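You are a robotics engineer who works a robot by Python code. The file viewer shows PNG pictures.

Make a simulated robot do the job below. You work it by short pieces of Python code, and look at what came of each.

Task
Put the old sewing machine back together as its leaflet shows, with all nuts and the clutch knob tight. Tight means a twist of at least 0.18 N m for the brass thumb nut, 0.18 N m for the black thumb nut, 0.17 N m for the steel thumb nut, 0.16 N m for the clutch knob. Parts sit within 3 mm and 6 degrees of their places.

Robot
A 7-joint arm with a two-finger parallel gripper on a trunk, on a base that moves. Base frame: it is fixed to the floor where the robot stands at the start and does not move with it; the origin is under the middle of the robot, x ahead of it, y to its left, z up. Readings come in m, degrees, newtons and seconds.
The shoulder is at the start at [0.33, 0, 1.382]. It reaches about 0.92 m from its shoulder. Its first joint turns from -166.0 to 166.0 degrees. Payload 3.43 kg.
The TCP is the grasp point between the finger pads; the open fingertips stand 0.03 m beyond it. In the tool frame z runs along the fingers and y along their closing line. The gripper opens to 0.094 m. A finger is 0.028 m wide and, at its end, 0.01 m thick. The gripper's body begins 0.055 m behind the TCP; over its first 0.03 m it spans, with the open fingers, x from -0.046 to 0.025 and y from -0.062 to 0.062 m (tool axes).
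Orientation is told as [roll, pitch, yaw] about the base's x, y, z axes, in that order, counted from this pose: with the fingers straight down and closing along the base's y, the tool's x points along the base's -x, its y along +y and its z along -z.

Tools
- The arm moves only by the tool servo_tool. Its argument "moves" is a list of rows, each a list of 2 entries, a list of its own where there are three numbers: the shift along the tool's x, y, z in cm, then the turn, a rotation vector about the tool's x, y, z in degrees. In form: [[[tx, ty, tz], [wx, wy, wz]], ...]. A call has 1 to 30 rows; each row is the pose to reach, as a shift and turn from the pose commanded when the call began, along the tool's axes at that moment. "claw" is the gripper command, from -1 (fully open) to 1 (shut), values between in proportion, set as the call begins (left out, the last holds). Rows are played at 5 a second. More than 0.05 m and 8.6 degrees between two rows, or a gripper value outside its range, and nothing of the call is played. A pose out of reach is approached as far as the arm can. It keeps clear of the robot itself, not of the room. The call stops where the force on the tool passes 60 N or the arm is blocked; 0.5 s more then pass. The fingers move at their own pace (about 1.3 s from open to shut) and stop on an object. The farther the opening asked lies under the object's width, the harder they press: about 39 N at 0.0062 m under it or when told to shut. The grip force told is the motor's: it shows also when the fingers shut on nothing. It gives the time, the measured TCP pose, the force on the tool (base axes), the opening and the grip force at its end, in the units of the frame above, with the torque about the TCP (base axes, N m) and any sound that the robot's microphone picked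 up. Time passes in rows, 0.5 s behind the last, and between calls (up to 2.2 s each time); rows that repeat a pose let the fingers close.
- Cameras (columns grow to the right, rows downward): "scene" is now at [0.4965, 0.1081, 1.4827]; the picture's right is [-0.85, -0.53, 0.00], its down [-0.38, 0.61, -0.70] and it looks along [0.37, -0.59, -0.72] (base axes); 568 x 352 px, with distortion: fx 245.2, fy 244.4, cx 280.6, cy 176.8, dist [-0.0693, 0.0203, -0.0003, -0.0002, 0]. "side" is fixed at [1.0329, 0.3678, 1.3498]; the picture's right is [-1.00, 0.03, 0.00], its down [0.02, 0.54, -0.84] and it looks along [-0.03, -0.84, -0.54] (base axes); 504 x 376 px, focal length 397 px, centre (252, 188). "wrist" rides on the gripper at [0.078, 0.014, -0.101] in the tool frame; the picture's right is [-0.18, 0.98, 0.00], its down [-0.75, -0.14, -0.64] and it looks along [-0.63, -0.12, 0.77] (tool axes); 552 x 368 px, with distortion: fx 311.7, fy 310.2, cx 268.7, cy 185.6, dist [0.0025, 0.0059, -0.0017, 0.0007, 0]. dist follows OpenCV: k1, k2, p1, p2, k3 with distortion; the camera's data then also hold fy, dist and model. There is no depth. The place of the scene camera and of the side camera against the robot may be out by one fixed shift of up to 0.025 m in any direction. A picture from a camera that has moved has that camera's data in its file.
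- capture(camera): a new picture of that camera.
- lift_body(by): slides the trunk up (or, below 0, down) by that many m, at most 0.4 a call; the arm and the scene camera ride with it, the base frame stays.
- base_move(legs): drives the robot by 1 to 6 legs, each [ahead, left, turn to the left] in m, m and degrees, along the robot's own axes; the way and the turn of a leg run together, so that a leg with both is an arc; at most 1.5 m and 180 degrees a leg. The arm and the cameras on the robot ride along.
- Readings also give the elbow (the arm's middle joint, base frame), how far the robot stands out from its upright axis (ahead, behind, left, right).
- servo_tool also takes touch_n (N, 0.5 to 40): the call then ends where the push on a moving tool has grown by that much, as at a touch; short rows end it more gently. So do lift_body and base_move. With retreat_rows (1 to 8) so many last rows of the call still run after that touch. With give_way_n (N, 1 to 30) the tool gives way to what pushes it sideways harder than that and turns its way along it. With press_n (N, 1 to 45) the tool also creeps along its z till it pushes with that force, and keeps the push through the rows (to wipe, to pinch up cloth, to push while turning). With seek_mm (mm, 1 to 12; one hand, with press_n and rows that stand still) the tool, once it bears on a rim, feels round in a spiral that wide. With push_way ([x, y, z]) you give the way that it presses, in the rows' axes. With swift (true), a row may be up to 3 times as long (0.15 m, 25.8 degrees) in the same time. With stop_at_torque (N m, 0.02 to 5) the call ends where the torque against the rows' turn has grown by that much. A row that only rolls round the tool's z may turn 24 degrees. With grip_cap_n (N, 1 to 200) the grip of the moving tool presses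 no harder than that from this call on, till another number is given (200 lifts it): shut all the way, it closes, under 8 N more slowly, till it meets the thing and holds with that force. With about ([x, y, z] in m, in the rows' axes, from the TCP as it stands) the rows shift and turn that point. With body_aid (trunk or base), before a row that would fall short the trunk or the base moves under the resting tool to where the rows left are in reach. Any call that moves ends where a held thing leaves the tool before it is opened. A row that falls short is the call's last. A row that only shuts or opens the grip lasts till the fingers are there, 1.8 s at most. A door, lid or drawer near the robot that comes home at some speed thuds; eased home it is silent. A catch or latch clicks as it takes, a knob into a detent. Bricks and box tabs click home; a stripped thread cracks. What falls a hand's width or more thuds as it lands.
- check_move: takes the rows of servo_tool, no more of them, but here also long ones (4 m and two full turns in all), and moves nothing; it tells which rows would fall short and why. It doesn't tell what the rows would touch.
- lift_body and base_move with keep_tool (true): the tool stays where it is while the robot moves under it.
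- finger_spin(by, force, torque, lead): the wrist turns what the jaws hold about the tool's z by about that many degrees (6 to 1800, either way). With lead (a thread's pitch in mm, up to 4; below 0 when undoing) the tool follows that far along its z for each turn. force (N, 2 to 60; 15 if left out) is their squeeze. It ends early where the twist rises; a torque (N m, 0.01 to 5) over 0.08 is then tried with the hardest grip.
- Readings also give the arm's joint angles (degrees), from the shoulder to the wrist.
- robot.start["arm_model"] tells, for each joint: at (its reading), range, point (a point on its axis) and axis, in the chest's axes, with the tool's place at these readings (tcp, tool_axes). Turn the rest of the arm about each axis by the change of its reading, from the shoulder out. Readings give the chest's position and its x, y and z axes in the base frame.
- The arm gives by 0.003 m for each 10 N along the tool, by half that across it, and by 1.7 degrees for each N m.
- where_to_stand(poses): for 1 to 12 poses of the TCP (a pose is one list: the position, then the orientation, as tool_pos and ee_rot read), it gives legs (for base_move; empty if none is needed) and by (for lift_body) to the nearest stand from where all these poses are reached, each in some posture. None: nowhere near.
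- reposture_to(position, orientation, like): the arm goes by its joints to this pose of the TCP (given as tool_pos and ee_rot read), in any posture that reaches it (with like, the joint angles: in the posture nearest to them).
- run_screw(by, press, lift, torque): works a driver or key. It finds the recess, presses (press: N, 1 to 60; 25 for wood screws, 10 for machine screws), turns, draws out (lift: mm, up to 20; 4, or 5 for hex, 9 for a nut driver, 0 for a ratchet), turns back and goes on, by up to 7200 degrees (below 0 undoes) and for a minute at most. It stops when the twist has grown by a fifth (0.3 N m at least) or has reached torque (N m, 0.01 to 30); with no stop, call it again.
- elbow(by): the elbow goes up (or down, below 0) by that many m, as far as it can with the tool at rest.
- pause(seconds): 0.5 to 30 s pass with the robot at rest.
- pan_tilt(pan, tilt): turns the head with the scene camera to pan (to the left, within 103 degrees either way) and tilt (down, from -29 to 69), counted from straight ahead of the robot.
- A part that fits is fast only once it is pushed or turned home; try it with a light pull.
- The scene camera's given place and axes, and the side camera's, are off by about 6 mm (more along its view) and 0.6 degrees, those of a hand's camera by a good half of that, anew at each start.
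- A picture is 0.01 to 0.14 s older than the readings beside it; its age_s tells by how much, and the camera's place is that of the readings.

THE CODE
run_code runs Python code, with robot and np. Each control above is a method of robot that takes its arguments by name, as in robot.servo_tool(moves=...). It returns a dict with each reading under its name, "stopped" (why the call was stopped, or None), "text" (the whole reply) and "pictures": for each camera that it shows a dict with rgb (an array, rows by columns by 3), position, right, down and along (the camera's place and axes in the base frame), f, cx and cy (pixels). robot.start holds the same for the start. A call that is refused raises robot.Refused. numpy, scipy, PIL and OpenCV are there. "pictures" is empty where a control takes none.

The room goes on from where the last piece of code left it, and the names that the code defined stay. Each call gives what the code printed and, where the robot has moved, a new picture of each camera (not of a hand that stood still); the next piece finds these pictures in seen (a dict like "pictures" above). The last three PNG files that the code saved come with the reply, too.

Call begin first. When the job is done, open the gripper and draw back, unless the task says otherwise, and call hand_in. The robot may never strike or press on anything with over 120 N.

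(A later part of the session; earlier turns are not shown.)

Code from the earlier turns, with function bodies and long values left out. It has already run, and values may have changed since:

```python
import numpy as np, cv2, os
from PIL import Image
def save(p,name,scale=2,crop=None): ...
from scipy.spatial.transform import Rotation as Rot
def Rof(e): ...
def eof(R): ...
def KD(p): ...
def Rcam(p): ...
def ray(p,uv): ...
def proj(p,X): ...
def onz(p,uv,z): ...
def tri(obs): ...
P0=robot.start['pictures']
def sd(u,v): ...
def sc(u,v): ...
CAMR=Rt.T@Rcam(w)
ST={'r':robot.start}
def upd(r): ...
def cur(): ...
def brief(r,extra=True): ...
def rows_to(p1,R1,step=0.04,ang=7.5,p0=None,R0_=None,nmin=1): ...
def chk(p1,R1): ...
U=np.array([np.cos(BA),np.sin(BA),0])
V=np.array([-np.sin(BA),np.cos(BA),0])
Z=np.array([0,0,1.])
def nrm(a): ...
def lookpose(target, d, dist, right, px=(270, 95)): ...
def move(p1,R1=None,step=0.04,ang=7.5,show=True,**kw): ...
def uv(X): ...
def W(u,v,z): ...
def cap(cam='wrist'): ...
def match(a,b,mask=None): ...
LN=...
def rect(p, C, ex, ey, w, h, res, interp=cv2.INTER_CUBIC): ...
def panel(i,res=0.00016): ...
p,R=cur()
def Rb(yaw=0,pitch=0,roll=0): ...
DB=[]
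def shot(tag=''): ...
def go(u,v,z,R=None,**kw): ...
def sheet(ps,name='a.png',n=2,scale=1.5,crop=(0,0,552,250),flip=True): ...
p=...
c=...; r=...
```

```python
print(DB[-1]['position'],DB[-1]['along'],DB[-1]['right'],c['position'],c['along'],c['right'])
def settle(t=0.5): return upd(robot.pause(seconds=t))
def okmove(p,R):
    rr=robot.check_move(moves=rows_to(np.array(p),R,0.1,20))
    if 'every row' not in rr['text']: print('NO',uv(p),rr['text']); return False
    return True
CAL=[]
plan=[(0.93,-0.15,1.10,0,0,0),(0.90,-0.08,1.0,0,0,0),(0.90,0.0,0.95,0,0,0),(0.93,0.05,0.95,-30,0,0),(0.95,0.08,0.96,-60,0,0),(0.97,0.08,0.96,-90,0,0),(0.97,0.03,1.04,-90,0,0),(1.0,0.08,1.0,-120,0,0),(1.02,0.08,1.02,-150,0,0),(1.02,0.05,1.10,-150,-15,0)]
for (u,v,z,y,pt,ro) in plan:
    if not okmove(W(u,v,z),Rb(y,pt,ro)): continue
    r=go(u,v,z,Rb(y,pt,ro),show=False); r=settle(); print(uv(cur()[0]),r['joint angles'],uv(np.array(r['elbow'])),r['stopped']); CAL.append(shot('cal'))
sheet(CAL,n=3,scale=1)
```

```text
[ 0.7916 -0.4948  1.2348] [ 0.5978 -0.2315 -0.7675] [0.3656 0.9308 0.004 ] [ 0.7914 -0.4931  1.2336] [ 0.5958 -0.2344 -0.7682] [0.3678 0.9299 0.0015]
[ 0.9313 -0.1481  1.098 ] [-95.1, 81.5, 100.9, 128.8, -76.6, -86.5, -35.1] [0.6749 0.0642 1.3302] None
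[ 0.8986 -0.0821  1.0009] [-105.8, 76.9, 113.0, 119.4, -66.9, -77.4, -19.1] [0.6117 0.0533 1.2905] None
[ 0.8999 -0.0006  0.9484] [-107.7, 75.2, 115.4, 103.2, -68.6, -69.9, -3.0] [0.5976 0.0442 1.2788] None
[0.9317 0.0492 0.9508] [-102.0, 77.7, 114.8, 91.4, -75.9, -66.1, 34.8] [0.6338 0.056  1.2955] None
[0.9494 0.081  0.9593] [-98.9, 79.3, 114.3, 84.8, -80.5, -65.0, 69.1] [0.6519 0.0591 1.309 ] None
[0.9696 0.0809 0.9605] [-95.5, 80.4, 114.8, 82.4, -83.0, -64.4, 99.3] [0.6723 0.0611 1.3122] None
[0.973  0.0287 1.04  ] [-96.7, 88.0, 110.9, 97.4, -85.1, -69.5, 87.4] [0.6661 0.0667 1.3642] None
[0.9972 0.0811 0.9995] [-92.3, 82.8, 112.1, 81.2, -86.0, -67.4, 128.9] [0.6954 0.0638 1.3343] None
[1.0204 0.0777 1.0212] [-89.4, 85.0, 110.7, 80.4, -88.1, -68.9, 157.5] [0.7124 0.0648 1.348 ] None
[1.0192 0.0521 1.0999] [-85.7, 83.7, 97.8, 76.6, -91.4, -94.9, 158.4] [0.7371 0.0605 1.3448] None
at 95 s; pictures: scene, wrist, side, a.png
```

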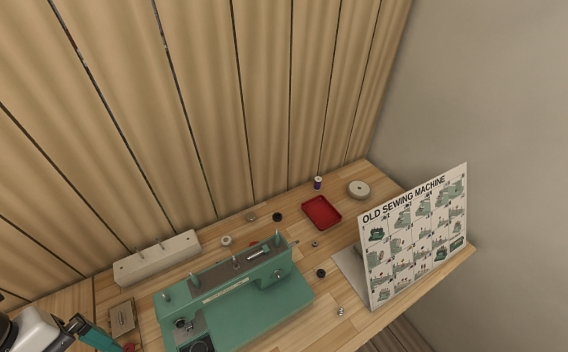

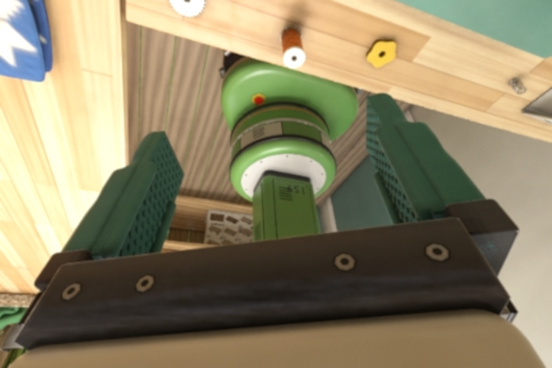

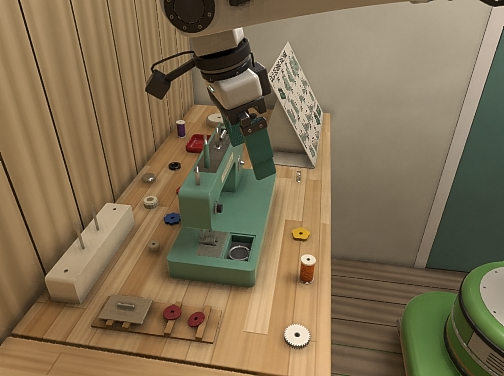

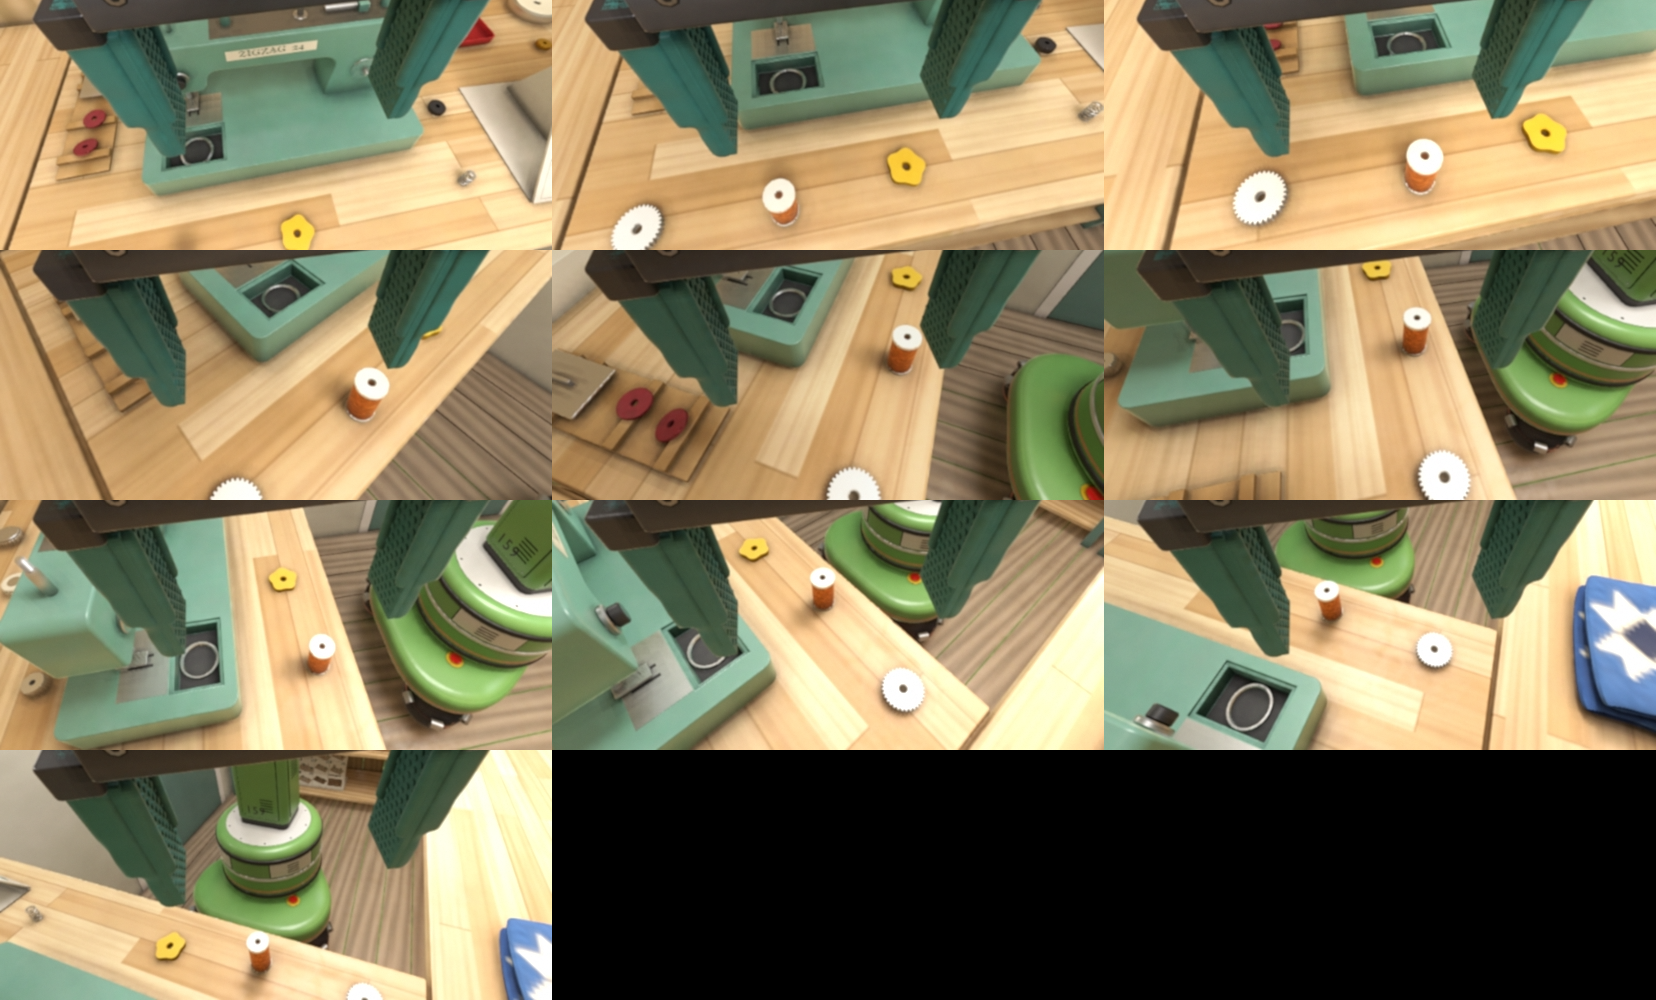

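```python
from scipy.optimize import least_squares
r=go(0.98,0.0,1.13,Rb(-75),show=False); r=go(0.95,-0.1,1.13,Rb(0),show=False); settle(); CAL.append(shot('cal'))
for p in DB:
    if 'rp' not in p: p['rp']=np.array(p['position'],float); p['rR']=Rcam(p)
CP=np.mean([p['tR'].T@(p['rp']-p['tp']) for p in DB],0); CR=Rot.from_matrix([p['tR'].T@p['rR'] for p in DB]).mean().as_matrix()
print(CP,CR)
# mask of the hand in the wrist picture (open fingers)
MASK=np.zeros((368,552),np.uint8)
cv2.fillPoly(MASK,[np.array([(0,368),(20,290),(60,245),(105,175),(145,128),(168,128),(187,172),(172,245),(385,218),(363,150),(363,93),(393,90),(432,122),(480,195),(522,215),(552,368)])],1)
def free(px,m=6):
    x,y=int(px[0]),int(px[1])
    return m<=x<552-m and m<=y<368-m and not MASK[y-m:y+m,x-m:x+m].any()
def dark(p,X,rad):
    px=proj(p,X); dist=np.linalg.norm(X-p['position'])
    if (X-p['position'])@p['along']<0.05: return None
    rp=rad*311/((X-p['position'])@p['along'])
    if not free(px,int(rp*1.5+4)): return None
    g=cv2.GaussianBlur(p['rgb'].astype('f4').max(2),(0,0),max(0.6,rp/2)); w=int(rp+0.006*311/dist)
    x,y=int(round(px[0])),int(round(px[1]))
    if min(x,y)-w-3<0: return None
    lap=cv2.Laplacian(cv2.GaussianBlur(p['rgb'].astype('f4').max(2),(0,0),max(0.8,rp/1.3)),cv2.CV_32F)
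    sub=lap[y-w:y+w+1,x-w:x+w+1]; j,i=np.unravel_index(sub.argmax(),sub.shape); c=np.array([x-w+i,y-w+j],float)
    G=p['rgb'].astype('f4').max(2); yy,xx=np.mgrid[:368,:552]
    for _ in range(4):
        d=np.hypot(xx-c[0],yy-c[1]); ring=(d>rp*1.25+1)&(d<rp*1.25+2.5); ins=d<=rp*1.25+1
        bg=np.median(G[ring]); lo=G[ins].min(); wt=np.clip((bg-G)/(0.5*(bg-lo)+1e-6)-0.3,0,1)*ins
        if wt.sum()==0: return None
        c=np.array([(wt*xx).sum(),(wt*yy).sum()])/wt.sum()
    return c
F0={'gear':tri([(CAL[2],(551-156,249-197)),(CAL[7],(551-351,249-189))])[0],'spool':tri([(CAL[2],(551-321,249-156)),(CAL[7],(551-270,249-77))])[0],'yellow':tri([(CAL[2],(551-441,249-132)),(CAL[7],(551-202,249-48))])[0]}
print({k:uv(v) for k,v in F0.items()})
OBS=[]
for k,X in F0.items():
    for i,p in enumerate(DB):
        c=dark(p,X,0.004)
        if c is not None: OBS.append((k,i,c))
names=list(F0)
def camof(p,x):
    q=dict(p); Rc=p['rR']@Rot.from_rotvec(x[3:6]).as_matrix(); q['position']=p['rp']+p['rR']@x[:3]; q['right'],q['down'],q['along']=Rc.T; return q
def res(x):
    return np.concatenate([proj(camof(DB[i],x),x[6+3*names.index(k):9+3*names.index(k)])-c for k,i,c in OBS]+[x[:3]/0.004*0.3,x[3:6]/0.006*0.3])
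x0=np.r_[np.zeros(6),np.concatenate([F0[k] for k in names])]
so=least_squares(res,x0,loss='soft_l1',f_scale=0.5,x_scale=0.001)
print(so.x[:3]*1000,np.degrees(so.x[3:6]),[uv(so.x[6+3*i:9+3*i]) for i in range(3)])
rr=res(so.x)[:-6].reshape(-1,2)
for (k,i,c),e in zip(OBS,rr): print(k,i,np.round(e,2),end='; ')
print(np.sqrt(np.diag(np.linalg.inv(so.jac.T@so.jac)))[:6]*0.4)
```

```text
[ 0.0775  0.0149 -0.1017] [[-0.1846 -0.7538 -0.6306]
 [ 0.9828 -0.1413 -0.1187]
 [ 0.0004 -0.6417  0.7669]]
{'gear': array([0.925 , 0.1064, 0.7695]), 'spool': array([ 0.9162, -0.0333,  0.8154]), 'yellow': array([ 0.9362, -0.1646,  0.7719])}
[ 2.1341  2.458  -2.5911] [ 0.4403 -0.1701 -0.2207] [array([0.925 , 0.1077, 0.7702]), array([ 0.9169, -0.033 ,  0.8158]), array([ 0.9365, -0.1679,  0.7691])]
gear 9 [-0.14 -0.52]; gear 10 [0.22 0.1 ]; gear 13 [1.19 0.14]; gear 15 [-0.1  -0.04]; gear 16 [-0.17  0.2 ]; spool 5 [ 0.11 -0.1 ]; spool 9 [-0.11 -0.5 ]; spool 10 [-0.52  0.17]; spool 11 [0.31 0.16]; spool 13 [0.71 0.03]; spool 14 [ 0.13 -0.61]; spool 15 [-0.29  0.29]; spool 16 [-0.23  0.38]; spool 17 [-0.07 -0.09]; yellow 5 [ 0.14 -0.16]; yellow 8 [0.14 1.99]; yellow 9 [-0.07 -0.42]; yellow 10 [-0.9   0.16]; yellow 12 [ 0.31 -0.19]; yellow 14 [ 0.11 -0.35]; yellow 15 [-0.24  0.46]; yellow 17 [-0.14 -0.07]; [0.0008 0.0018 0.0016 0.0024 0.0025 0.0019]
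at 100 s; pictures: scene, wrist, side
```

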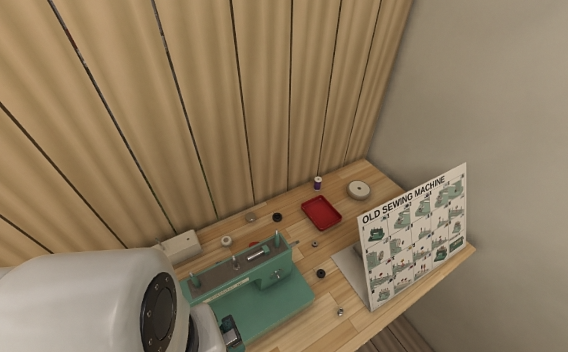

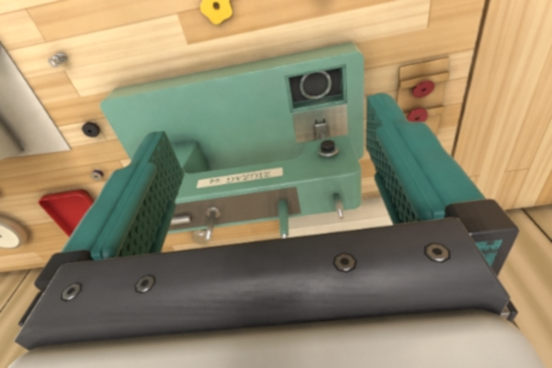

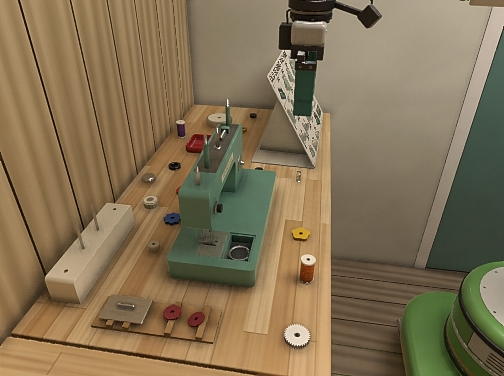

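```python
G=W(0.925,0.108,0.77)
def aim(X,R,px,dist):
    # tool position that puts X on pixel px at that distance
    rc=nrm([(px[0]-268.7)/311.7,(px[1]-185.6)/310.2,1]); return np.array(X)-R@(CP+CR@rc*dist)
r=go(0.90,0.05,1.02,Rb(0),show=False)
for (y,pt,ro,px,d) in [(0,0,0,(270,80),0.22),(0,-25,0,(270,40),0.24),(0,15,-20,(300,120),0.24),(45,0,0,(230,60),0.22),(90,0,0,(270,100),0.22),(90,0,-20,(270,40),0.24),(135,0,0,(270,70),0.22),(160,-20,0,(270,70),0.24),(80,-20,0,(270,70),0.3),(0,0,0,(420,50),0.26),(-45,0,0,(270,120),0.22),(-90,0,0,(270,60),0.22),(-90,0,-25,(270,60),0.24),(-135,0,0,(270,70),0.22),(-150,-20,0,(170,50),0.26),(-75,0,0,(270,70),0.3)]:
    R=Rb(y,pt,ro); p=aim(G,R,px,d)
    if not okmove(p,R): continue
    r=move(p,R,show=False); r=settle(); print(uv(cur()[0]),r['joint angles'],r['stopped']); CAL.append(shot('cal'))
sheet(CAL[11:],n=3,scale=1)
```

```text
[0.9254 0.1073 0.8731] [-103.1, 62.2, 104.8, 72.2, -66.4, -69.1, 22.2] None
[0.8848 0.1046 0.8949] [-127.2, 57.0, 106.6, 84.3, -73.7, -52.9, 40.4] None
[0.9171 0.1296 0.8847] [-86.9, 63.5, 100.4, 39.6, -85.1, -87.5, 40.9] None
[0.9196 0.1342 0.8767] [-102.5, 63.9, 105.0, 67.9, -69.7, -67.3, -18.2] None
[0.924  0.0957 0.8683] [-104.6, 59.5, 103.0, 74.4, -62.2, -71.5, -68.1] None
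[0.8845 0.1251 0.8932] [-123.5, 56.3, 102.2, 80.3, -71.0, -58.5, -49.9] None
[0.9225 0.1129 0.8762] [-105.9, 55.4, 94.9, 73.0, -57.6, -76.4, -108.2] None
[0.967  0.0953 0.887 ] [-86.9, 57.6, 91.7, 65.0, -48.3, -91.8, -143.6] None
[0.9073 0.0263 0.9296] [-105.9, 73.3, 117.6, 108.3, -43.4, -72.5, -98.3] None
[0.9196 0.0033 0.8997] [-95.5, 82.1, 129.1, 94.5, -76.4, -52.0, -6.9] None
[0.9099 0.1255 0.862 ] [-97.0, 74.7, 125.4, 68.0, -87.3, -51.7, 67.8] None
[0.9213 0.0971 0.8786] [-95.9, 77.9, 127.0, 75.1, -86.1, -51.2, 105.0] None
[0.9776 0.1031 0.8861] [-72.1, 73.4, 123.4, 46.3, -91.1, -78.1, 110.1] None
[0.9189 0.107  0.8746] [-96.8, 75.9, 124.8, 72.6, -85.2, -53.0, 152.8] None
[0.9826 0.06   0.9101] [-79.7, 75.2, 120.5, 58.8, -97.2, -75.8, 169.3] None
[0.9228 0.128  0.9486] [-98.3, 83.4, 122.0, 77.1, -90.5, -57.7, 94.1] None
at 137 s; pictures: scene, wrist, side, a.png
```

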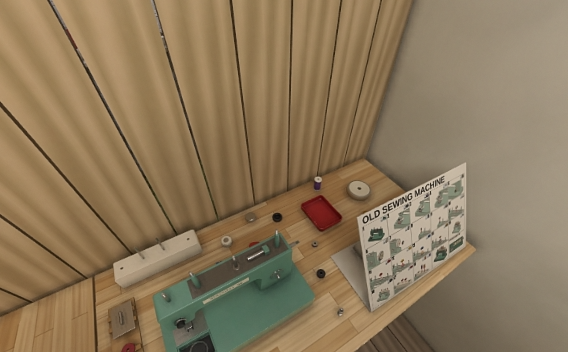

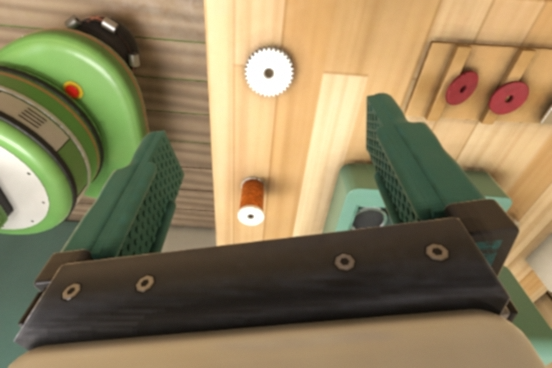

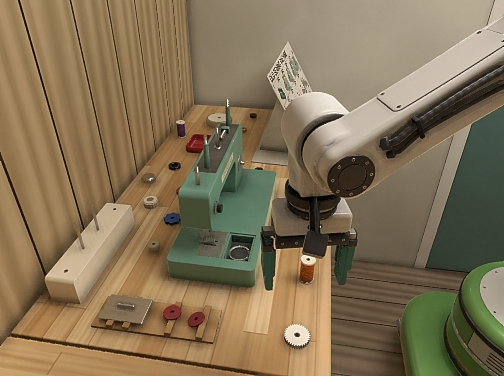

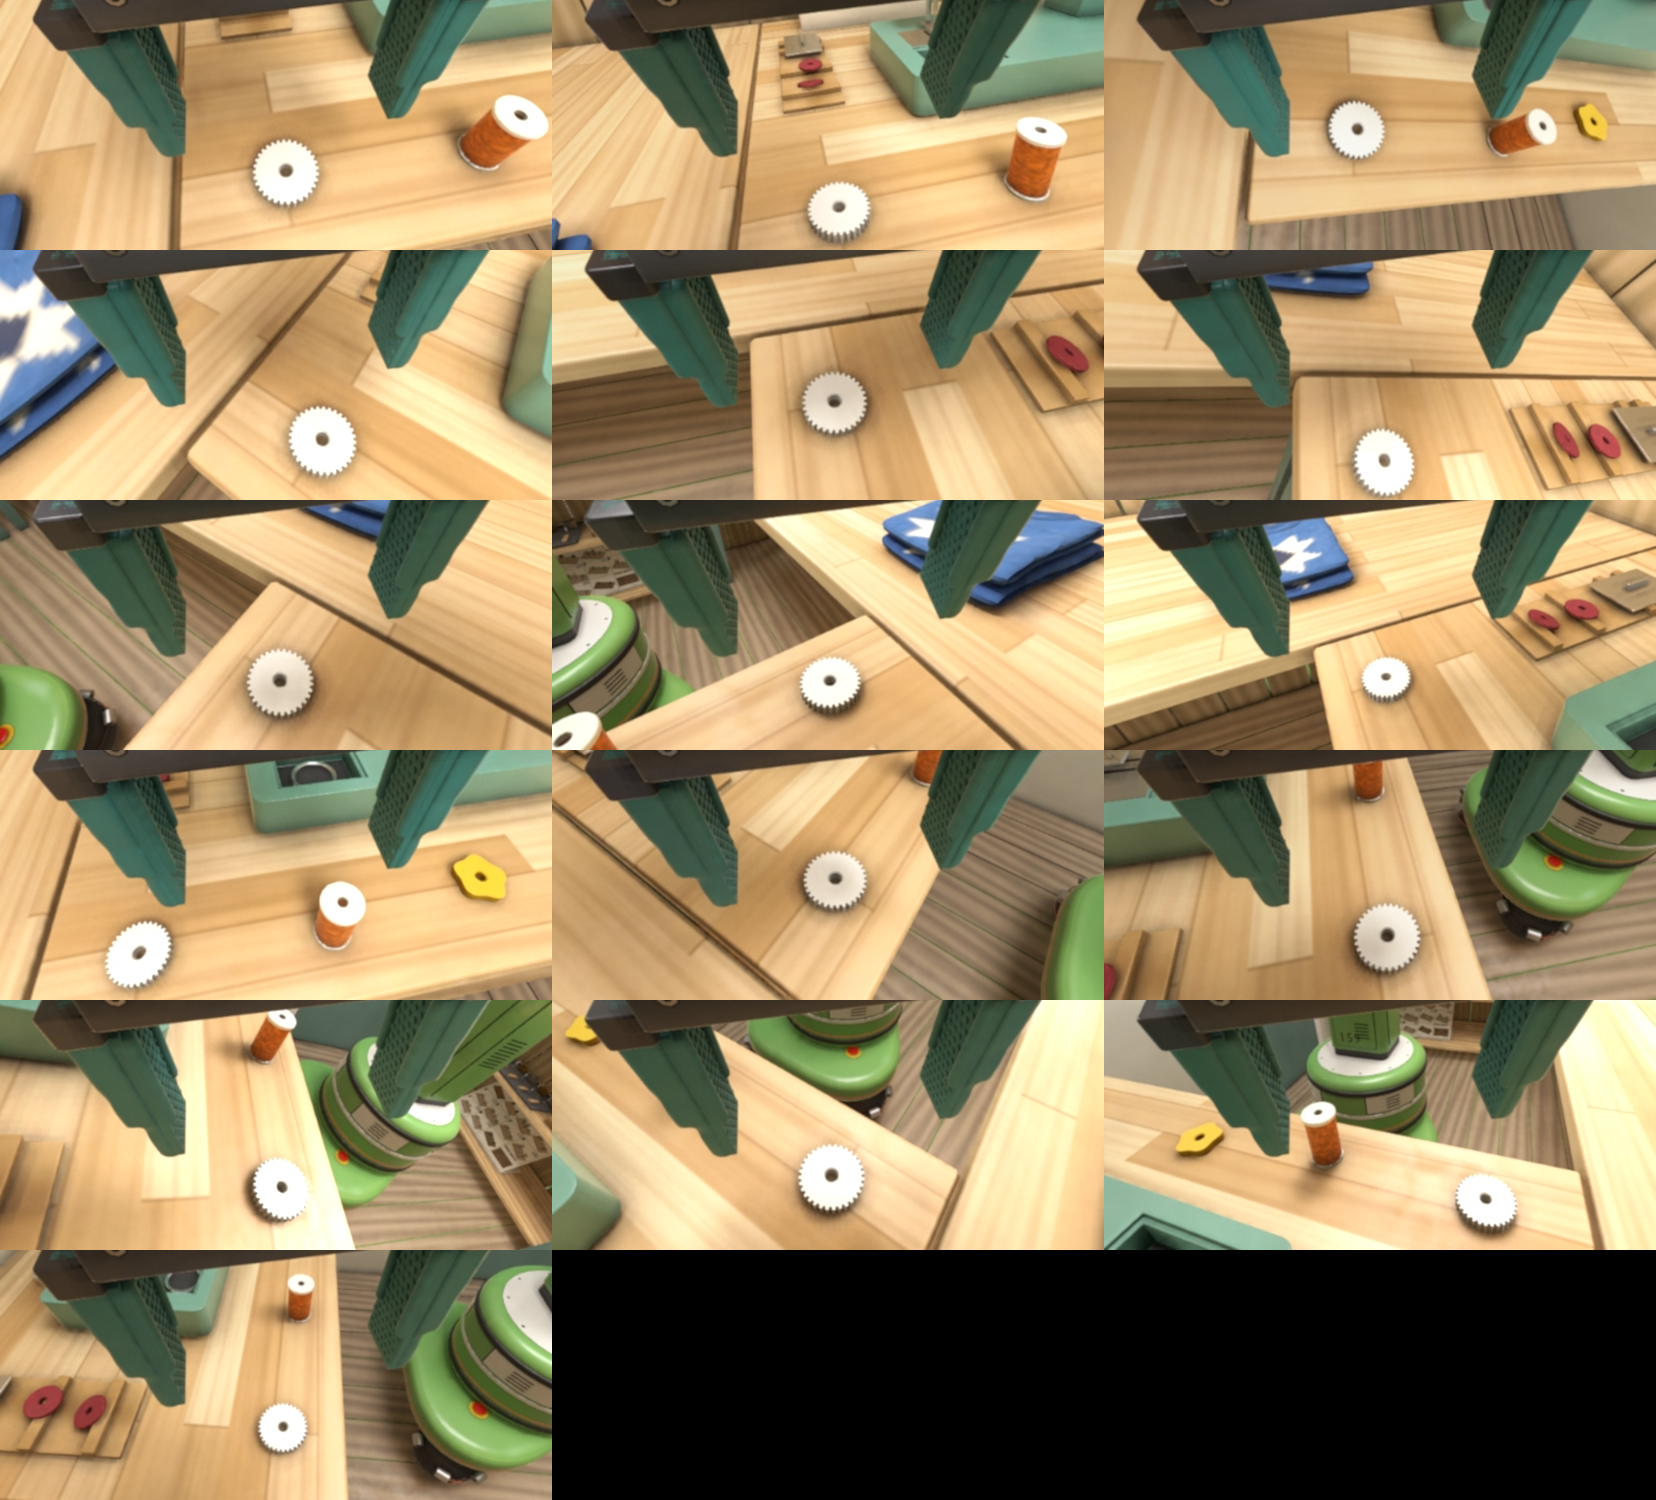

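```python
from scipy.ndimage import map_coordinates, gaussian_filter1d
def basis(n):
    n=nrm(n); a=nrm(np.cross(n,V)) if abs(n@V)<0.9 else nrm(np.cross(n,Z)); return -a if a@U<-0.5 else a, None
def sample(p,X):
    px=proj(p,X.reshape(-1,3)); im=p['rgb'].astype('f4')
    return np.stack([map_coordinates(im[...,c],[px[:,1],px[:,0]],order=3 if len(px)>0 else 1,mode='nearest') for c in range(3)],-1).reshape(X.shape[:-1]+(3,)),px.reshape(X.shape[:-1]+(2,))
def edges(p,C,n,r,tol,ch=None,pol=0,na=48,mask=True,arc=None):
    n=nrm(n); a=nrm(U-n*(U@n)) if abs(n@U)<0.9 else nrm(V-n*(V@n)); b=np.cross(n,a)
    th=np.arange(na)*2*np.pi/na
    if arc is not None: th=np.radians(np.linspace(arc[0],arc[1],na))
    rs=np.linspace(max(r-tol,1e-4),r+tol,41)
    D=np.cos(th)[:,None]*a+np.sin(th)[:,None]*b
    X=C+D[:,None,:]*rs[None,:,None]; I,px=sample(p,X)
    if ch is None: g=np.linalg.norm(np.gradient(gaussian_filter1d(I,1.5,axis=1),axis=1),axis=2)
    else:
        g=np.gradient(gaussian_filter1d(I@np.array(ch,float),1.5,axis=1),axis=1); g=g*pol if pol else abs(g)
    out=[];wt=[]
    for i in range(len(th)):
        j=g[i,1:-1].argmax()+1
        if j in(1,39): continue
        den=g[i,j-1]-2*g[i,j]+g[i,j+1]; dj=0.5*(g[i,j-1]-g[i,j+1])/den if den<0 else 0
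        q=px[i,j]
        if not(2<q[0]<p['rgb'].shape[1]-3 and 2<q[1]<p['rgb'].shape[0]-3): continue
        if mask and not free(q,2): continue
        out.append(C+D[i]*(rs[j]+dj*(rs[1]-rs[0])));wt.append(g[i,j])
    return np.array(out),np.array(wt),a,b
def circ(p,C,n,r,tol,ch=None,pol=0,it=3,fixr=False,**kw):
    C=np.array(C,float)
    for k in range(it):
        E,wt,a,b=edges(p,C,n,r,tol,ch,pol,**kw)
        if len(E)<10: return None
        xy=np.c_[(E-C)@a,(E-C)@b]*1000
        f=lambda x:(np.hypot(xy[:,0]-x[0],xy[:,1]-x[1])-(r*1000 if fixr else x[2]))
        s_=least_squares(f,[0,0,r*1000],loss='cauchy',f_scale=0.15)
        C=C+(a*s_.x[0]+b*s_.x[1])/1000
        if not fixr: r=s_.x[2]/1000
        tol=max(tol*0.7,0.0012)
    return C,r,np.median(abs(s_.fun)),len(E)
for p in DB:
    if 'rp' not in p: p['rp']=np.array(p['position'],float); p['rR']=Rcam(p)
HE=so.x[:6].copy(); FP={k:so.x[6+3*i:9+3*i].copy() for i,k in enumerate(names)}
for it in range(2):
    OBS=[]
    for k,X in FP.items():
        for i,p in enumerate(DB):
            q=camof(p,HE)
            if (X-q['position'])@q['along']<0.05 or not free(proj(q,X),10): continue
            c=circ(q,X,Z,0.004,0.0028,ch=(1,1,0),pol=1)
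            if c is not None and c[2]<0.2 and c[3]>40: OBS.append((k,i,proj(q,c[0])))
    x0=np.r_[HE,np.concatenate([FP[k] for k in names])]
    so=least_squares(res,x0,loss='soft_l1',f_scale=0.3,x_scale=0.001)
    HE=so.x[:6].copy(); FP={k:so.x[6+3*i:9+3*i].copy() for i,k in enumerate(names)}
    print(so.x[:3]*1000,np.degrees(so.x[3:6]),[uv(so.x[6+3*i:9+3*i]) for i in range(3)])
rr=res(so.x)[:-6].reshape(-1,2)
for (k,i,c),e in zip(OBS,rr): print(k,i,np.round(e,2),end='; ')
print(np.sqrt(np.diag(np.linalg.inv(so.jac.T@so.jac)))[:6]*0.3, rr.std(0))
d=np.array([p['tR'].T@(p['rp']-p['tp']) for p in DB]);print(d.mean(0),d.std(0))
```

```text
[ 1.39    1.6446 -1.9108] [ 0.4379 -0.0821 -0.2287] [array([0.9245, 0.1074, 0.7693]), array([ 0.9168, -0.0332,  0.8144]), array([ 0.9365, -0.1681,  0.7679])]
[ 1.39    1.6441 -1.9103] [ 0.4379 -0.0821 -0.2286] [array([0.9245, 0.1074, 0.7693]), array([ 0.9168, -0.0332,  0.8144]), array([ 0.9365, -0.1681,  0.7679])]
gear 9 [-0.19 -0.71]; gear 10 [ 0.14 -0.26]; gear 13 [1.02 0.85]; gear 15 [0.01 0.61]; gear 16 [0.15 0.85]; gear 19 [-0.07  0.06]; gear 20 [0.3 0.7]; gear 21 [ 0.14 -1.36]; gear 22 [ 0.82 -0.03]; gear 23 [-0.74  0.19]; gear 24 [1.53 0.2 ]; gear 25 [ 0.04 -0.7 ]; gear 26 [-0.86 -0.1 ]; gear 27 [ 0.14 -0.35]; gear 28 [0.02 1.26]; gear 29 [-0.85 -0.39]; gear 30 [0.25 1.98]; gear 31 [-1.27  1.  ]; gear 32 [-0.57 -1.36]; gear 33 [-0.82 -0.4 ]; gear 34 [0.74 0.63]; spool 5 [ 0.09 -0.2 ]; spool 9 [-0.07 -0.39]; spool 10 [-0.26 -0.03]; spool 11 [0.5 0. ]; spool 13 [0.96 0.03]; spool 14 [ 0.35 -0.4 ]; spool 15 [-0.15  0.29]; spool 16 [-0.02  0.44]; spool 17 [ 0.05 -0.23]; spool 19 [-0.19 -0.48]; spool 20 [-0.51  0.81]; spool 21 [ 0.09 -1.07]; spool 28 [0.82 0.93]; spool 33 [-0.6  -0.75]; spool 34 [1.19 0.72]; yellow 5 [-0.12 -0.18];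 yellow 8 [0.05 2.13]; yellow 9 [-0.1  -0.34]; yellow 10 [-0.96  0.08]; yellow 12 [ 0.17 -0.09]; yellow 14 [ 0.15 -0.27]; yellow 15 [-0.15  0.5 ]; yellow 17 [ 0.01 -0.05]; yellow 21 [-0.23 -0.35]; yellow 28 [0.43 0.53]; yellow 33 [-0.26 -0.16]; [0.0003 0.0004 0.0004 0.0011 0.001  0.0011] [0.5643 0.7183]
[ 0.0776  0.0149 -0.1016] [0.0011 0.001  0.0006]
at 137 s; pictures: none, as the robot has not moved
```

```python
CP=d.mean(0); CR=Rot.from_matrix([p['tR'].T@p['rR'] for p in DB]).mean().as_matrix()
def cam2(p,x,al,be):
    q=dict(p); R2=p['tR']@CR; Rc=p['rR']@Rot.from_rotvec(be*Rot.from_matrix(p['rR'].T@R2).as_rotvec()).as_matrix()
    t1=p['rp']-p['rR']@CR.T@CP; t=t1*(1-al)+al*p['tp']
    q['position']=t+Rc@CR.T@CP+Rc@x[:3]; q['right'],q['down'],q['along']=(Rc@Rot.from_rotvec(x[3:6]).as_matrix()).T; return q
def res2(x):
    return np.concatenate([proj(cam2(DB[i],x,x[-2]*100,x[-1]*100),x[6+3*names.index(k):9+3*names.index(k)])-c for k,i,c in OBS]+[x[:3]/0.004*0.3,x[3:6]/0.006*0.3])
s2=least_squares(res2,np.r_[so.x,0,0],loss='soft_l1',f_scale=0.5,x_scale=0.001)
print(s2.x[:3]*1000,np.degrees(s2.x[3:6]),s2.x[-2:]*100,res2(s2.x)[:-6].reshape(-1,2).std(0))
for p in DB[19:]: print((p['rp']-p['rR']@CR.T@CP-p['tp'])*1000, np.degrees(Rot.from_matrix(p['rR']@CR.T@p['tR'].T).as_rotvec()))
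```

```text
[ 1.9892  0.0663 -1.4288] [ 0.2622 -0.2717 -0.1763] [0.5613 0.1173] [0.3458 0.4528]
[ 0.8355  1.0814 -0.0292] [0.0133 0.051  0.0343]
[ 1.0795  1.3992 -0.9634] [-0.0124 -0.0214 -0.1063]
[ 0.2664 -0.2047  0.7406] [0.0736 0.0036 0.0014]
[ 0.7173 -0.1564 -0.2332] [-0.0207  0.0844 -0.1624]
[-0.0265  0.4202  0.322 ] [ 0.0846 -0.1017 -0.0681]
[1.3708 0.4443 0.9572] [-0.0382 -0.083  -0.0738]
[ 0.6048  2.1311 -0.8281] [0.0434 0.0009 0.0378]
[-0.4281  0.5781 -0.5141] [-0.0299 -0.0606  0.2084]
[2.019  1.7975 1.1447] [ 0.0398 -0.0362  0.0223]
[-0.8501  1.0471  0.1542] [-0.0735  0.026  -0.0628]
[0.7283 1.8679 1.2213] [-0.0343 -0.0234  0.0414]
[ 1.1767  2.249  -0.1738] [-0.0366 -0.1507  0.075 ]
[ 0.5733  1.0564 -0.6067] [0.0685 0.1074 0.0958]
[0.3314 0.3368 0.8293] [-0.3382 -0.097  -0.1077]
[ 0.312  -0.014  -0.5692] [-0.0475  0.116   0.1776]
[-0.1723  2.0548 -0.1917] [-0.0358 -0.045  -0.069 ]
at 137 s; pictures: none, as the robot has not moved
```

```python
A=np.vstack([np.c_[p['tR'],np.eye(3)] for p in DB]);b=np.concatenate([p['rp']-p['tp'] for p in DB])
sol=np.linalg.lstsq(np.vstack([A,np.c_[np.zeros((3,3)),np.eye(3)*1.0]]),np.r_[b,0,0,0],rcond=None)[0]; print(sol,(A@sol-b).reshape(-1,3).std(0))
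CP=sol[:3]
s2=least_squares(res2,np.r_[so.x,0,0],loss='soft_l1',f_scale=0.5,x_scale=0.001)
print(s2.x[:3]*1000,np.degrees(s2.x[3:6]),s2.x[-2:]*100,res2(s2.x)[:-6].reshape(-1,2).std(0),[uv(s2.x[6+3*i:9+3*i]) for i in range(3)])
HE=s2.x[:6].copy()
CPt=CP+CR@HE[:3]; CRt=CR@Rot.from_rotvec(HE[3:6]).as_matrix(); print(CPt,CRt)
def fix(p):
    # best tool pose and true camera pose for a wrist picture
    R1=p['rR']@CR.T; Rt=R1@Rot.from_rotvec(0.15*Rot.from_matrix(R1.T@p['tR']).as_rotvec()).as_matrix()
    t=0.5*(p['rp']-R1@CP)+0.5*p['tp']
    p['T'],p['R']=t,Rt; p['position']=t+Rt@CPt; p['right'],p['down'],p['along']=(Rt@CRt).T; return p
for p in DB: fix(p)
def shot(tag='',wait=0.5):
    if wait: settle(wait)
    p=cap(); r=ST['r']; p['tp'],p['tR']=cur(); p['q']=np.array(r['joint angles']); p['tag']=tag; p['gap']=r['finger_gap']; p['base']=r['robot x, y, heading']
    p['rp']=np.array(p['position'],float); p['rR']=Rcam(p); DB.append(fix(p)); return p
def tcam(p):
    q=dict(p); q['position']=CPt.copy(); q['right'],q['down'],q['along']=CRt.T; return q
r=go(0.94,0.12,1.05,Rb(0),show=False)
S=P0['side']; X=S['position']+0.26*nrm(S['along']+S['down']*-0.2); print(X,uv(X))
ims=[];SD=[]
for y in (11,-79):
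    if okmove(X,Rb(y)):
        r=move(X,Rb(y)); w_=shot('fing'); c=cap('side'); SD.append((c,w_)); ims.append(c['rgb'])
Image.fromarray(cv2.resize(np.hstack([i[0:250,120:400] for i in ims]),None,fx=3,fy=3,interpolation=cv2.INTER_CUBIC)).save('a.png')
```

```text
[ 0.0776  0.0144 -0.1011  0.0006  0.001   0.0005] [0.0006 0.0008 0.0007]
[ 2.2577  0.2212 -1.6899] [ 0.2622 -0.2715 -0.1763] [0.5611 0.117 ] [0.3458 0.4529] [array([0.9243, 0.1068, 0.768 ]), array([ 0.9161, -0.0338,  0.8135]), array([ 0.9356, -0.1685,  0.7674])]
[ 0.0781  0.0168 -0.1025] [[-0.1851 -0.7571 -0.6265]
 [ 0.9827 -0.1389 -0.1225]
 [ 0.0057 -0.6383  0.7697]]
[1.0255 0.1257 1.2554] [0.9823 0.3201 1.2554]
NO [0.9823 0.3201 1.2554] would fall short: row 3 (row 3: the arm would meet the robot's body; short by 0.036 m and 1.0 degrees; no clear posture reaches the last pose from here; it does with the base 0.1 m ahead and 0.0 to the left; it does with the tool turned by [15.0, 0.0, 0.0] degrees about the base axes; with body_aid the robot looks for a place from which the rows are in reach)
NO [0.9823 0.3201 1.2554] would fall short: row 4 (row 4: the arm would meet the robot's body; short by 0.046 m and 13.0 degrees; no clear posture reaches the last pose from here; it does with the base 0.1 m ahead and 0.0 to the left; it does with the tool turned by [15.0, 0.0, 0.0] degrees about the base axes; with body_aid the robot looks for a place from which the rows are in reach)
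Traceback (most recent call last):
  File "code21", line 27, in <module>
    Image.fromarray(cv2.resize(np.hstack([i[0:250,120:400] for i in ims]),None,fx=3,fy=3,interpolation=cv2.INTER_CUBIC)).save('a.png')
                               ~~~~~~~~~^^^^^^^^^^^^^^^^^^^^^^^^^^^^^^^^^
ValueError: need at least one array to concatenate
at 140 s; pictures: scene, wrist, side
```

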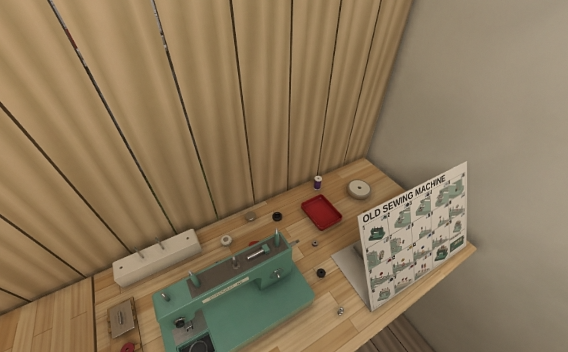

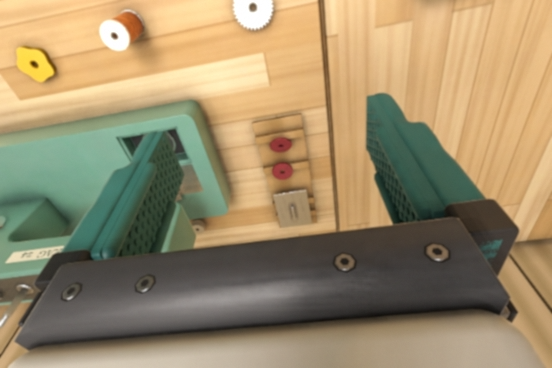

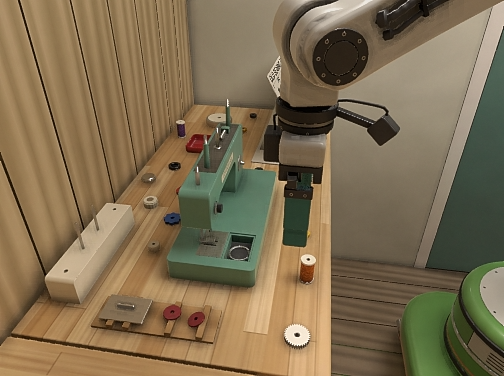

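```python
X=np.array([1.05,0.10,1.17])
for y in (11,-79):
    if okmove(X,Rb(y)):
        r=move(X,Rb(y)); w_=shot('fing'); c=cap('side'); SD.append((c,w_)); ims.append(c['rgb'])
Image.fromarray(cv2.resize(np.hstack([i[0:260,90:370] for i in ims]),None,fx=3,fy=3,interpolation=cv2.INTER_CUBIC)).save('a.png')
```

```text
t 143.3 pos [1.0506, 0.0996, 1.1687] rot [-0.3, 0.2, -0.3] F [0.2, 0.7, -0.3] M [-0.01, 0.01, 0.0] gap 0.0939 grip 0.0 stop None
   q [-73.7, 80.5, 43.6, 23.5, -43.4, -98.0, 46.5] elbow [0.7961, -0.1114, 1.3559]
   | joints allow a turn about the tool's z of: [20.0, -220.0]
t 146.6 pos [1.0485, 0.1005, 1.1703] rot [0.0, -0.2, -89.9] F [-0.1, 0.0, -0.3] M [0.01, -0.02, 0.01] gap 0.0939 grip 0.0 stop None
   q [-74.9, 80.2, 45.1, 25.4, -45.1, -98.3, 135.6] elbow [0.7922, -0.1067, 1.3529]
   | joints allow a turn about the tool's z of: [30.0, -310.0]
at 147 s; pictures: scene, wrist, side, a.png
```

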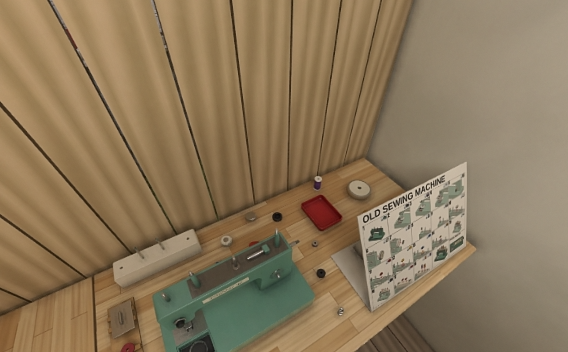

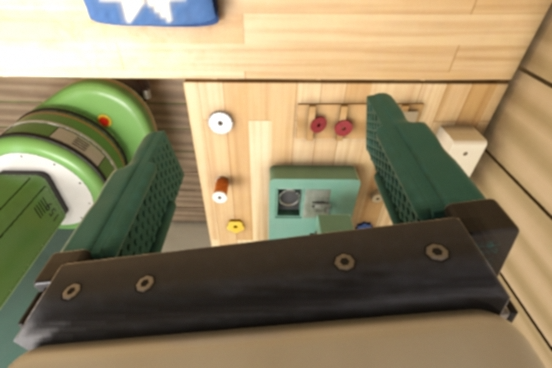

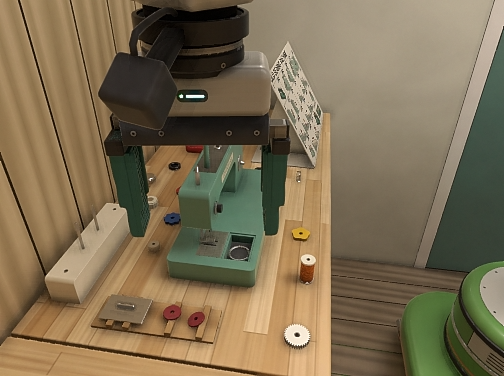

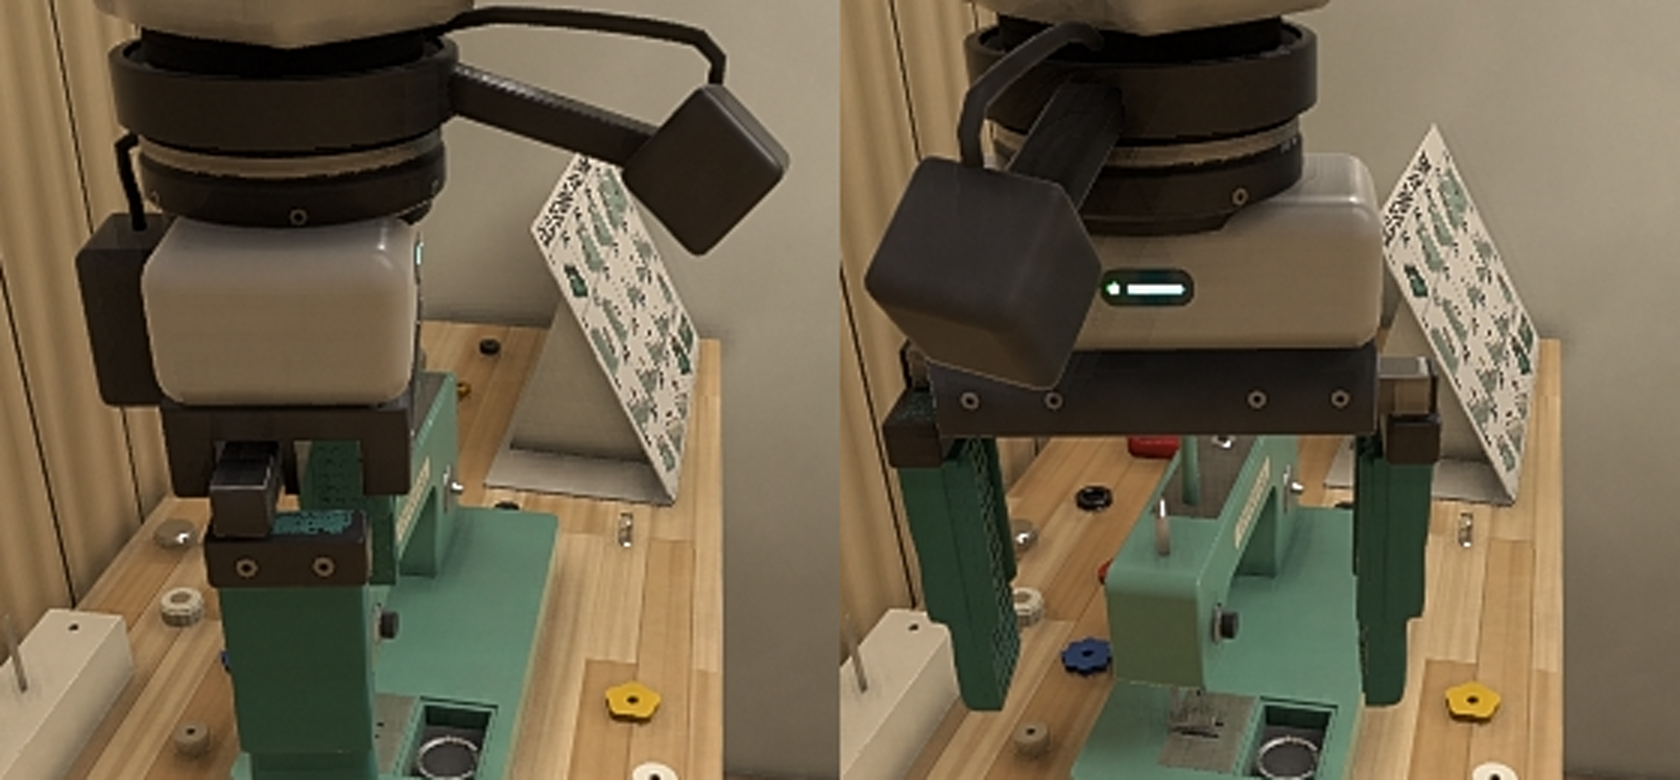

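```python
r=go(1.0,0.1,1.15,Rb(0),show=False)
def sv(i,x,y):  # pixel in the first survey sheet
    x-=828*(i%2); y-=375*(i//2); return (DB[i],(551-((x+.5)/1.5-.5),249-((y+.5)/1.5-.5)))
Lst={'case':[(0,480,131),(2,128,525),(4,756,834),(7,1256,1181)],'clutch':[(0,405,108),(2,60,502)],'dial':[(0,315,153),(1,925,168),(3,1328,524)],
'wheel':[(0,766,119),(2,421,511)],'brass':[(0,774,205),(1,1379,216)],'bobbin':[(0,571,245),(7,1325,1265)],'black1':[(0,565,355),(7,1310,1342),(6,655,1313)],
'purple':[(1,1270,65),(2,302,446),(3,1628,430)],'redcam':[(1,988,212),(3,1409,567)],'steel':[(3,1198,605),(4,522,922)],
'coverR':[(3,1232,491),(4,542,821),(0,12,148)],'felt2':[(4,386,1042),(5,1170,904),(6,152,1332)],'felt1':[(4,388,1097),(5,1169,941),(6,140,1376)],
'postL':[(3,1288,600),(4,740,869),(6,335,1155),(7,855,1178)],'postR':[(0,425,175),(3,1652,538),(7,1165,1155)],'postC':[(0,226,230),(3,1447,590),(6,455,1152)],'postS':[(3,1160,648),(4,620,916),(5,1327,758)],
'shaftW':[(0,514,237),(1,994,260),(7,1252,1222)],'shaftD':[(0,408,337),(1,882,366),(3,1533,702),(7,1169,1300)],'ring':[(4,585,1107),(5,1326,944),(6,302,1383),(7,912,1418)],'spring':[(6,703,1417),(7,1322,1464)],'plate':[(3,1012,653),(4,371,960),(5,1160,846)]}
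PT={}
for k,l in Lst.items():
    X,e=tri([sv(*a) for a in l]); PT[k]=uv(X); print(k,uv(X),np.round(e,1))
for k,a in [('black2',(1,1496,205)),('blue',(3,1302,592)),('coverL',(4,380,844))]:
    PT[k]=uv(onz(*sv(*a),0.82 if k=='coverL' else 0.769)); print(k,PT[k])
for k,a in [('wallA',(2,520,424)),('wallB',(4,300,851)),('wallC',(1,1200,77))]: print(k,uv(onz(*sv(*a),0.759)))
```

```text
case [ 1.3221 -0.4219  0.7664] [0.6 0.2 0.4 0.3]
clutch [ 1.3692 -0.3372  0.7697] [0. 0.]
dial [ 1.3195 -0.2262  0.7737] [0.9 0.7 0.4]
wheel [ 1.2687 -0.7622  0.7822] [0.3 0.3]
brass [ 1.1701 -0.709   0.7696] [0.6 0.6]
bobbin [ 1.165  -0.4753  0.7708] [0.2 0.1]
black1 [ 1.0729 -0.4323  0.7699] [0.6 0.2 0.4]
purple [ 1.3697 -0.6325  0.8108] [0.3 0.6 0.9]
redcam [ 1.2541 -0.3012  0.7669] [0.4 0.4]
steel [ 1.2497 -0.0678  0.7701] [0.2 0.2]
coverR [ 1.2329 -0.0709  0.9678] [34.6 22.6 17.8]
felt2 [1.1466 0.1035 0.7759] [0.4 0.1 0.4]
felt1 [1.101  0.1084 0.7725] [0.2 0.1 0.3]
postL [ 1.1306 -0.1181  1.014 ] [4.1 2.7 7.1 3.9]
postR [ 1.1323 -0.3173  1.0111] [3.3 5.1 5.3]
postC [ 1.1326 -0.2078  0.9915] [0.7 1.6 0.9]
postS [ 1.1321 -0.0534  0.9811] [2.8 1.5 1.4]
shaftW [ 1.1326 -0.3815  0.9104] [1.5 1.1 0.9]
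shaftD [ 1.0913 -0.2982  0.8669] [1.5 2.  0.9 1.1]
ring [ 1.0571 -0.0536  0.792 ] [0.9 0.6 1.3 1. ]
spring [ 0.9565 -0.4093  0.7897] [2.4 2.4]
plate [1.2288 0.1074 0.7838] [0.9 0.4 0.7]
black2 [ 1.1601 -0.8388  0.769 ]
blue [ 1.2446 -0.177   0.769 ]
coverL [1.3541 0.0783 0.82  ]
wallA [ 1.4104 -0.9326  0.759 ]
wallB [1.4127 0.1796 0.759 ]
wallC [ 1.4134 -0.5464  0.759 ]
at 150 s; pictures: scene, wrist, side
```

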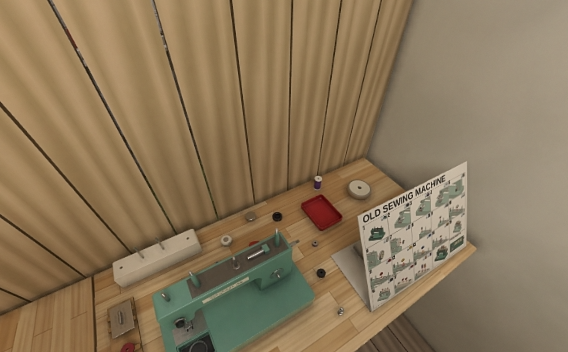

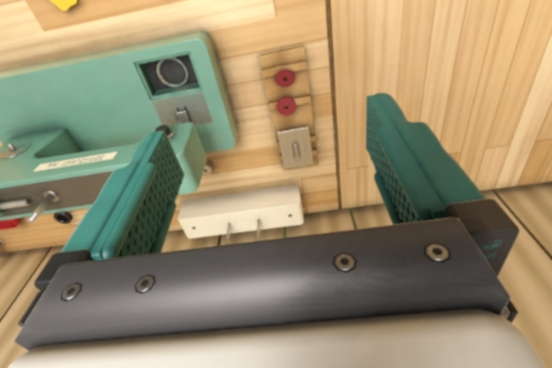

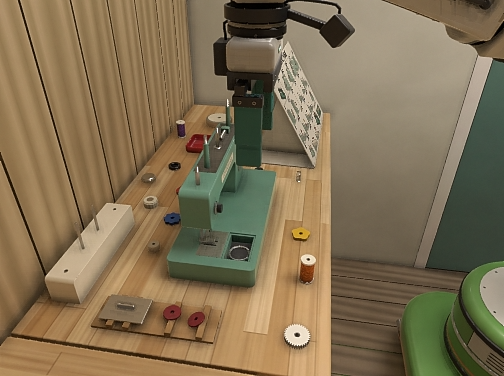

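```python
AM=robot.start['arm_model']; AQ=np.array(AM['at']); APt=np.array(AM['point']); AAx=np.array([nrm(a) for a in AM['axis']]); ARg=np.array(AM['range'])
ATcp=np.array(AM['tcp']); ATR=np.array(AM['tool_axes']).T
def rodr(a,t):
    K=np.array([[0,-a[2],a[1]],[a[2],0,-a[0]],[-a[1],a[0],0]]); return np.eye(3)+np.sin(t)*K+(1-np.cos(t))*K@K
def chest(r=None):
    r=r or ST['r']; return np.array(r['chest position']),np.array(r['chest axes']).T
def fk(q,ch=None):
    cp,cR=ch or chest(); R=cR.copy(); t=cp.copy(); pts=[];ax=[];Ts=[]
    for i in range(7):
        pts.append(R@APt[i]+t); ax.append(R@AAx[i])
        Ri=rodr(AAx[i],np.radians(q[i]-AQ[i])); t=t+R@(APt[i]-Ri@APt[i]); R=R@Ri; Ts.append((R,t))
    return R@ATcp+t,R@ATR,np.array(pts),np.array(ax)
r=ST['r']; t,R,pts,ax=fk(r['joint angles']); print(t,r['tool_pos'],eof(R),r['ee_rot'],pts[3],r['elbow'])
t,R,pts,ax=fk(np.zeros(7),(np.zeros(3),np.eye(3))); print(t,pts,ax)
r=go(1.0,-0.05,1.12,Rb(0,0,0),show=False); r=go(0.93,-0.28,0.95,Rb(0,0,0)); r=settle()
def overlay(c,q,name,scale=3):
    im=cv2.resize(c['rgb'],None,fx=scale,fy=scale,interpolation=cv2.INTER_CUBIC); t,R,pts,ax=fk(q)
    for X,rad in [(pts[3],0.06),(pts[4],0.05),((pts[4]+pts[5])/2,0.05),(pts[5],0.05),(pts[6],0.045),(t,0.01),(pts[2],0.06)]:
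        dz=(X-c['position'])@c['along']
        if dz<0.05: continue
        px=(proj(c,X)+.5)*scale; cv2.circle(im,tuple(int(a) for a in px),int(rad*c['f']/dz*scale),(255,0,0),1)
    Image.fromarray(im).save(name)
upd(robot.pan_tilt(pan=-35,tilt=55))
overlay(cap('side'),r['joint angles'],'a.png',2);overlay(cap('scene'),r['joint angles'],'b.png',2)
```

```text
[ 0.9999 -0.0905  1.1477] [1.0002, -0.0926, 1.1484] [  0.021    0.1099 -10.9372] [0.0, 0.1, -10.9] [ 0.6806 -0.0813  1.2686] [0.6802, -0.0845, 1.2684]
[-0.0002 -0.0646 -0.9047] [[-0.0003  0.0001  0.1003]
 [-0.0003  0.0001  0.0003]
 [-0.0003  0.0001 -0.1111]
 [ 0.0372  0.0001 -0.3708]
 [-0.0002  0.0001 -0.476 ]
 [-0.0002 -0.0645 -0.6997]
 [-0.0002 -0.0645 -0.7697]] [[ 0.0002 -0.0001 -1.    ]
 [-0.     -1.      0.0001]
 [ 0.0002 -0.     -1.    ]
 [ 0.     -1.      0.0001]
 [ 0.0001 -0.0002 -1.    ]
 [-0.0001 -1.      0.0002]
 [ 0.0001 -0.0002 -1.    ]]
t 153.0 pos [0.8553, -0.4545, 0.9493] rot [0.1, 0.1, -11.1] F [0.5, 0.0, 0.0] M [0.04, -0.01, -0.04] gap 0.0939 grip 0.0 stop None
   q [-87.6, 51.7, 114.4, 125.4, -45.9, -95.6, -44.5] elbow [0.7011, -0.1633, 1.1494]
   | joints allow a turn about the tool's z of: [150.0, -160.0]
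at 155 s; pictures: scene, wrist, side, a.png, b.png
```

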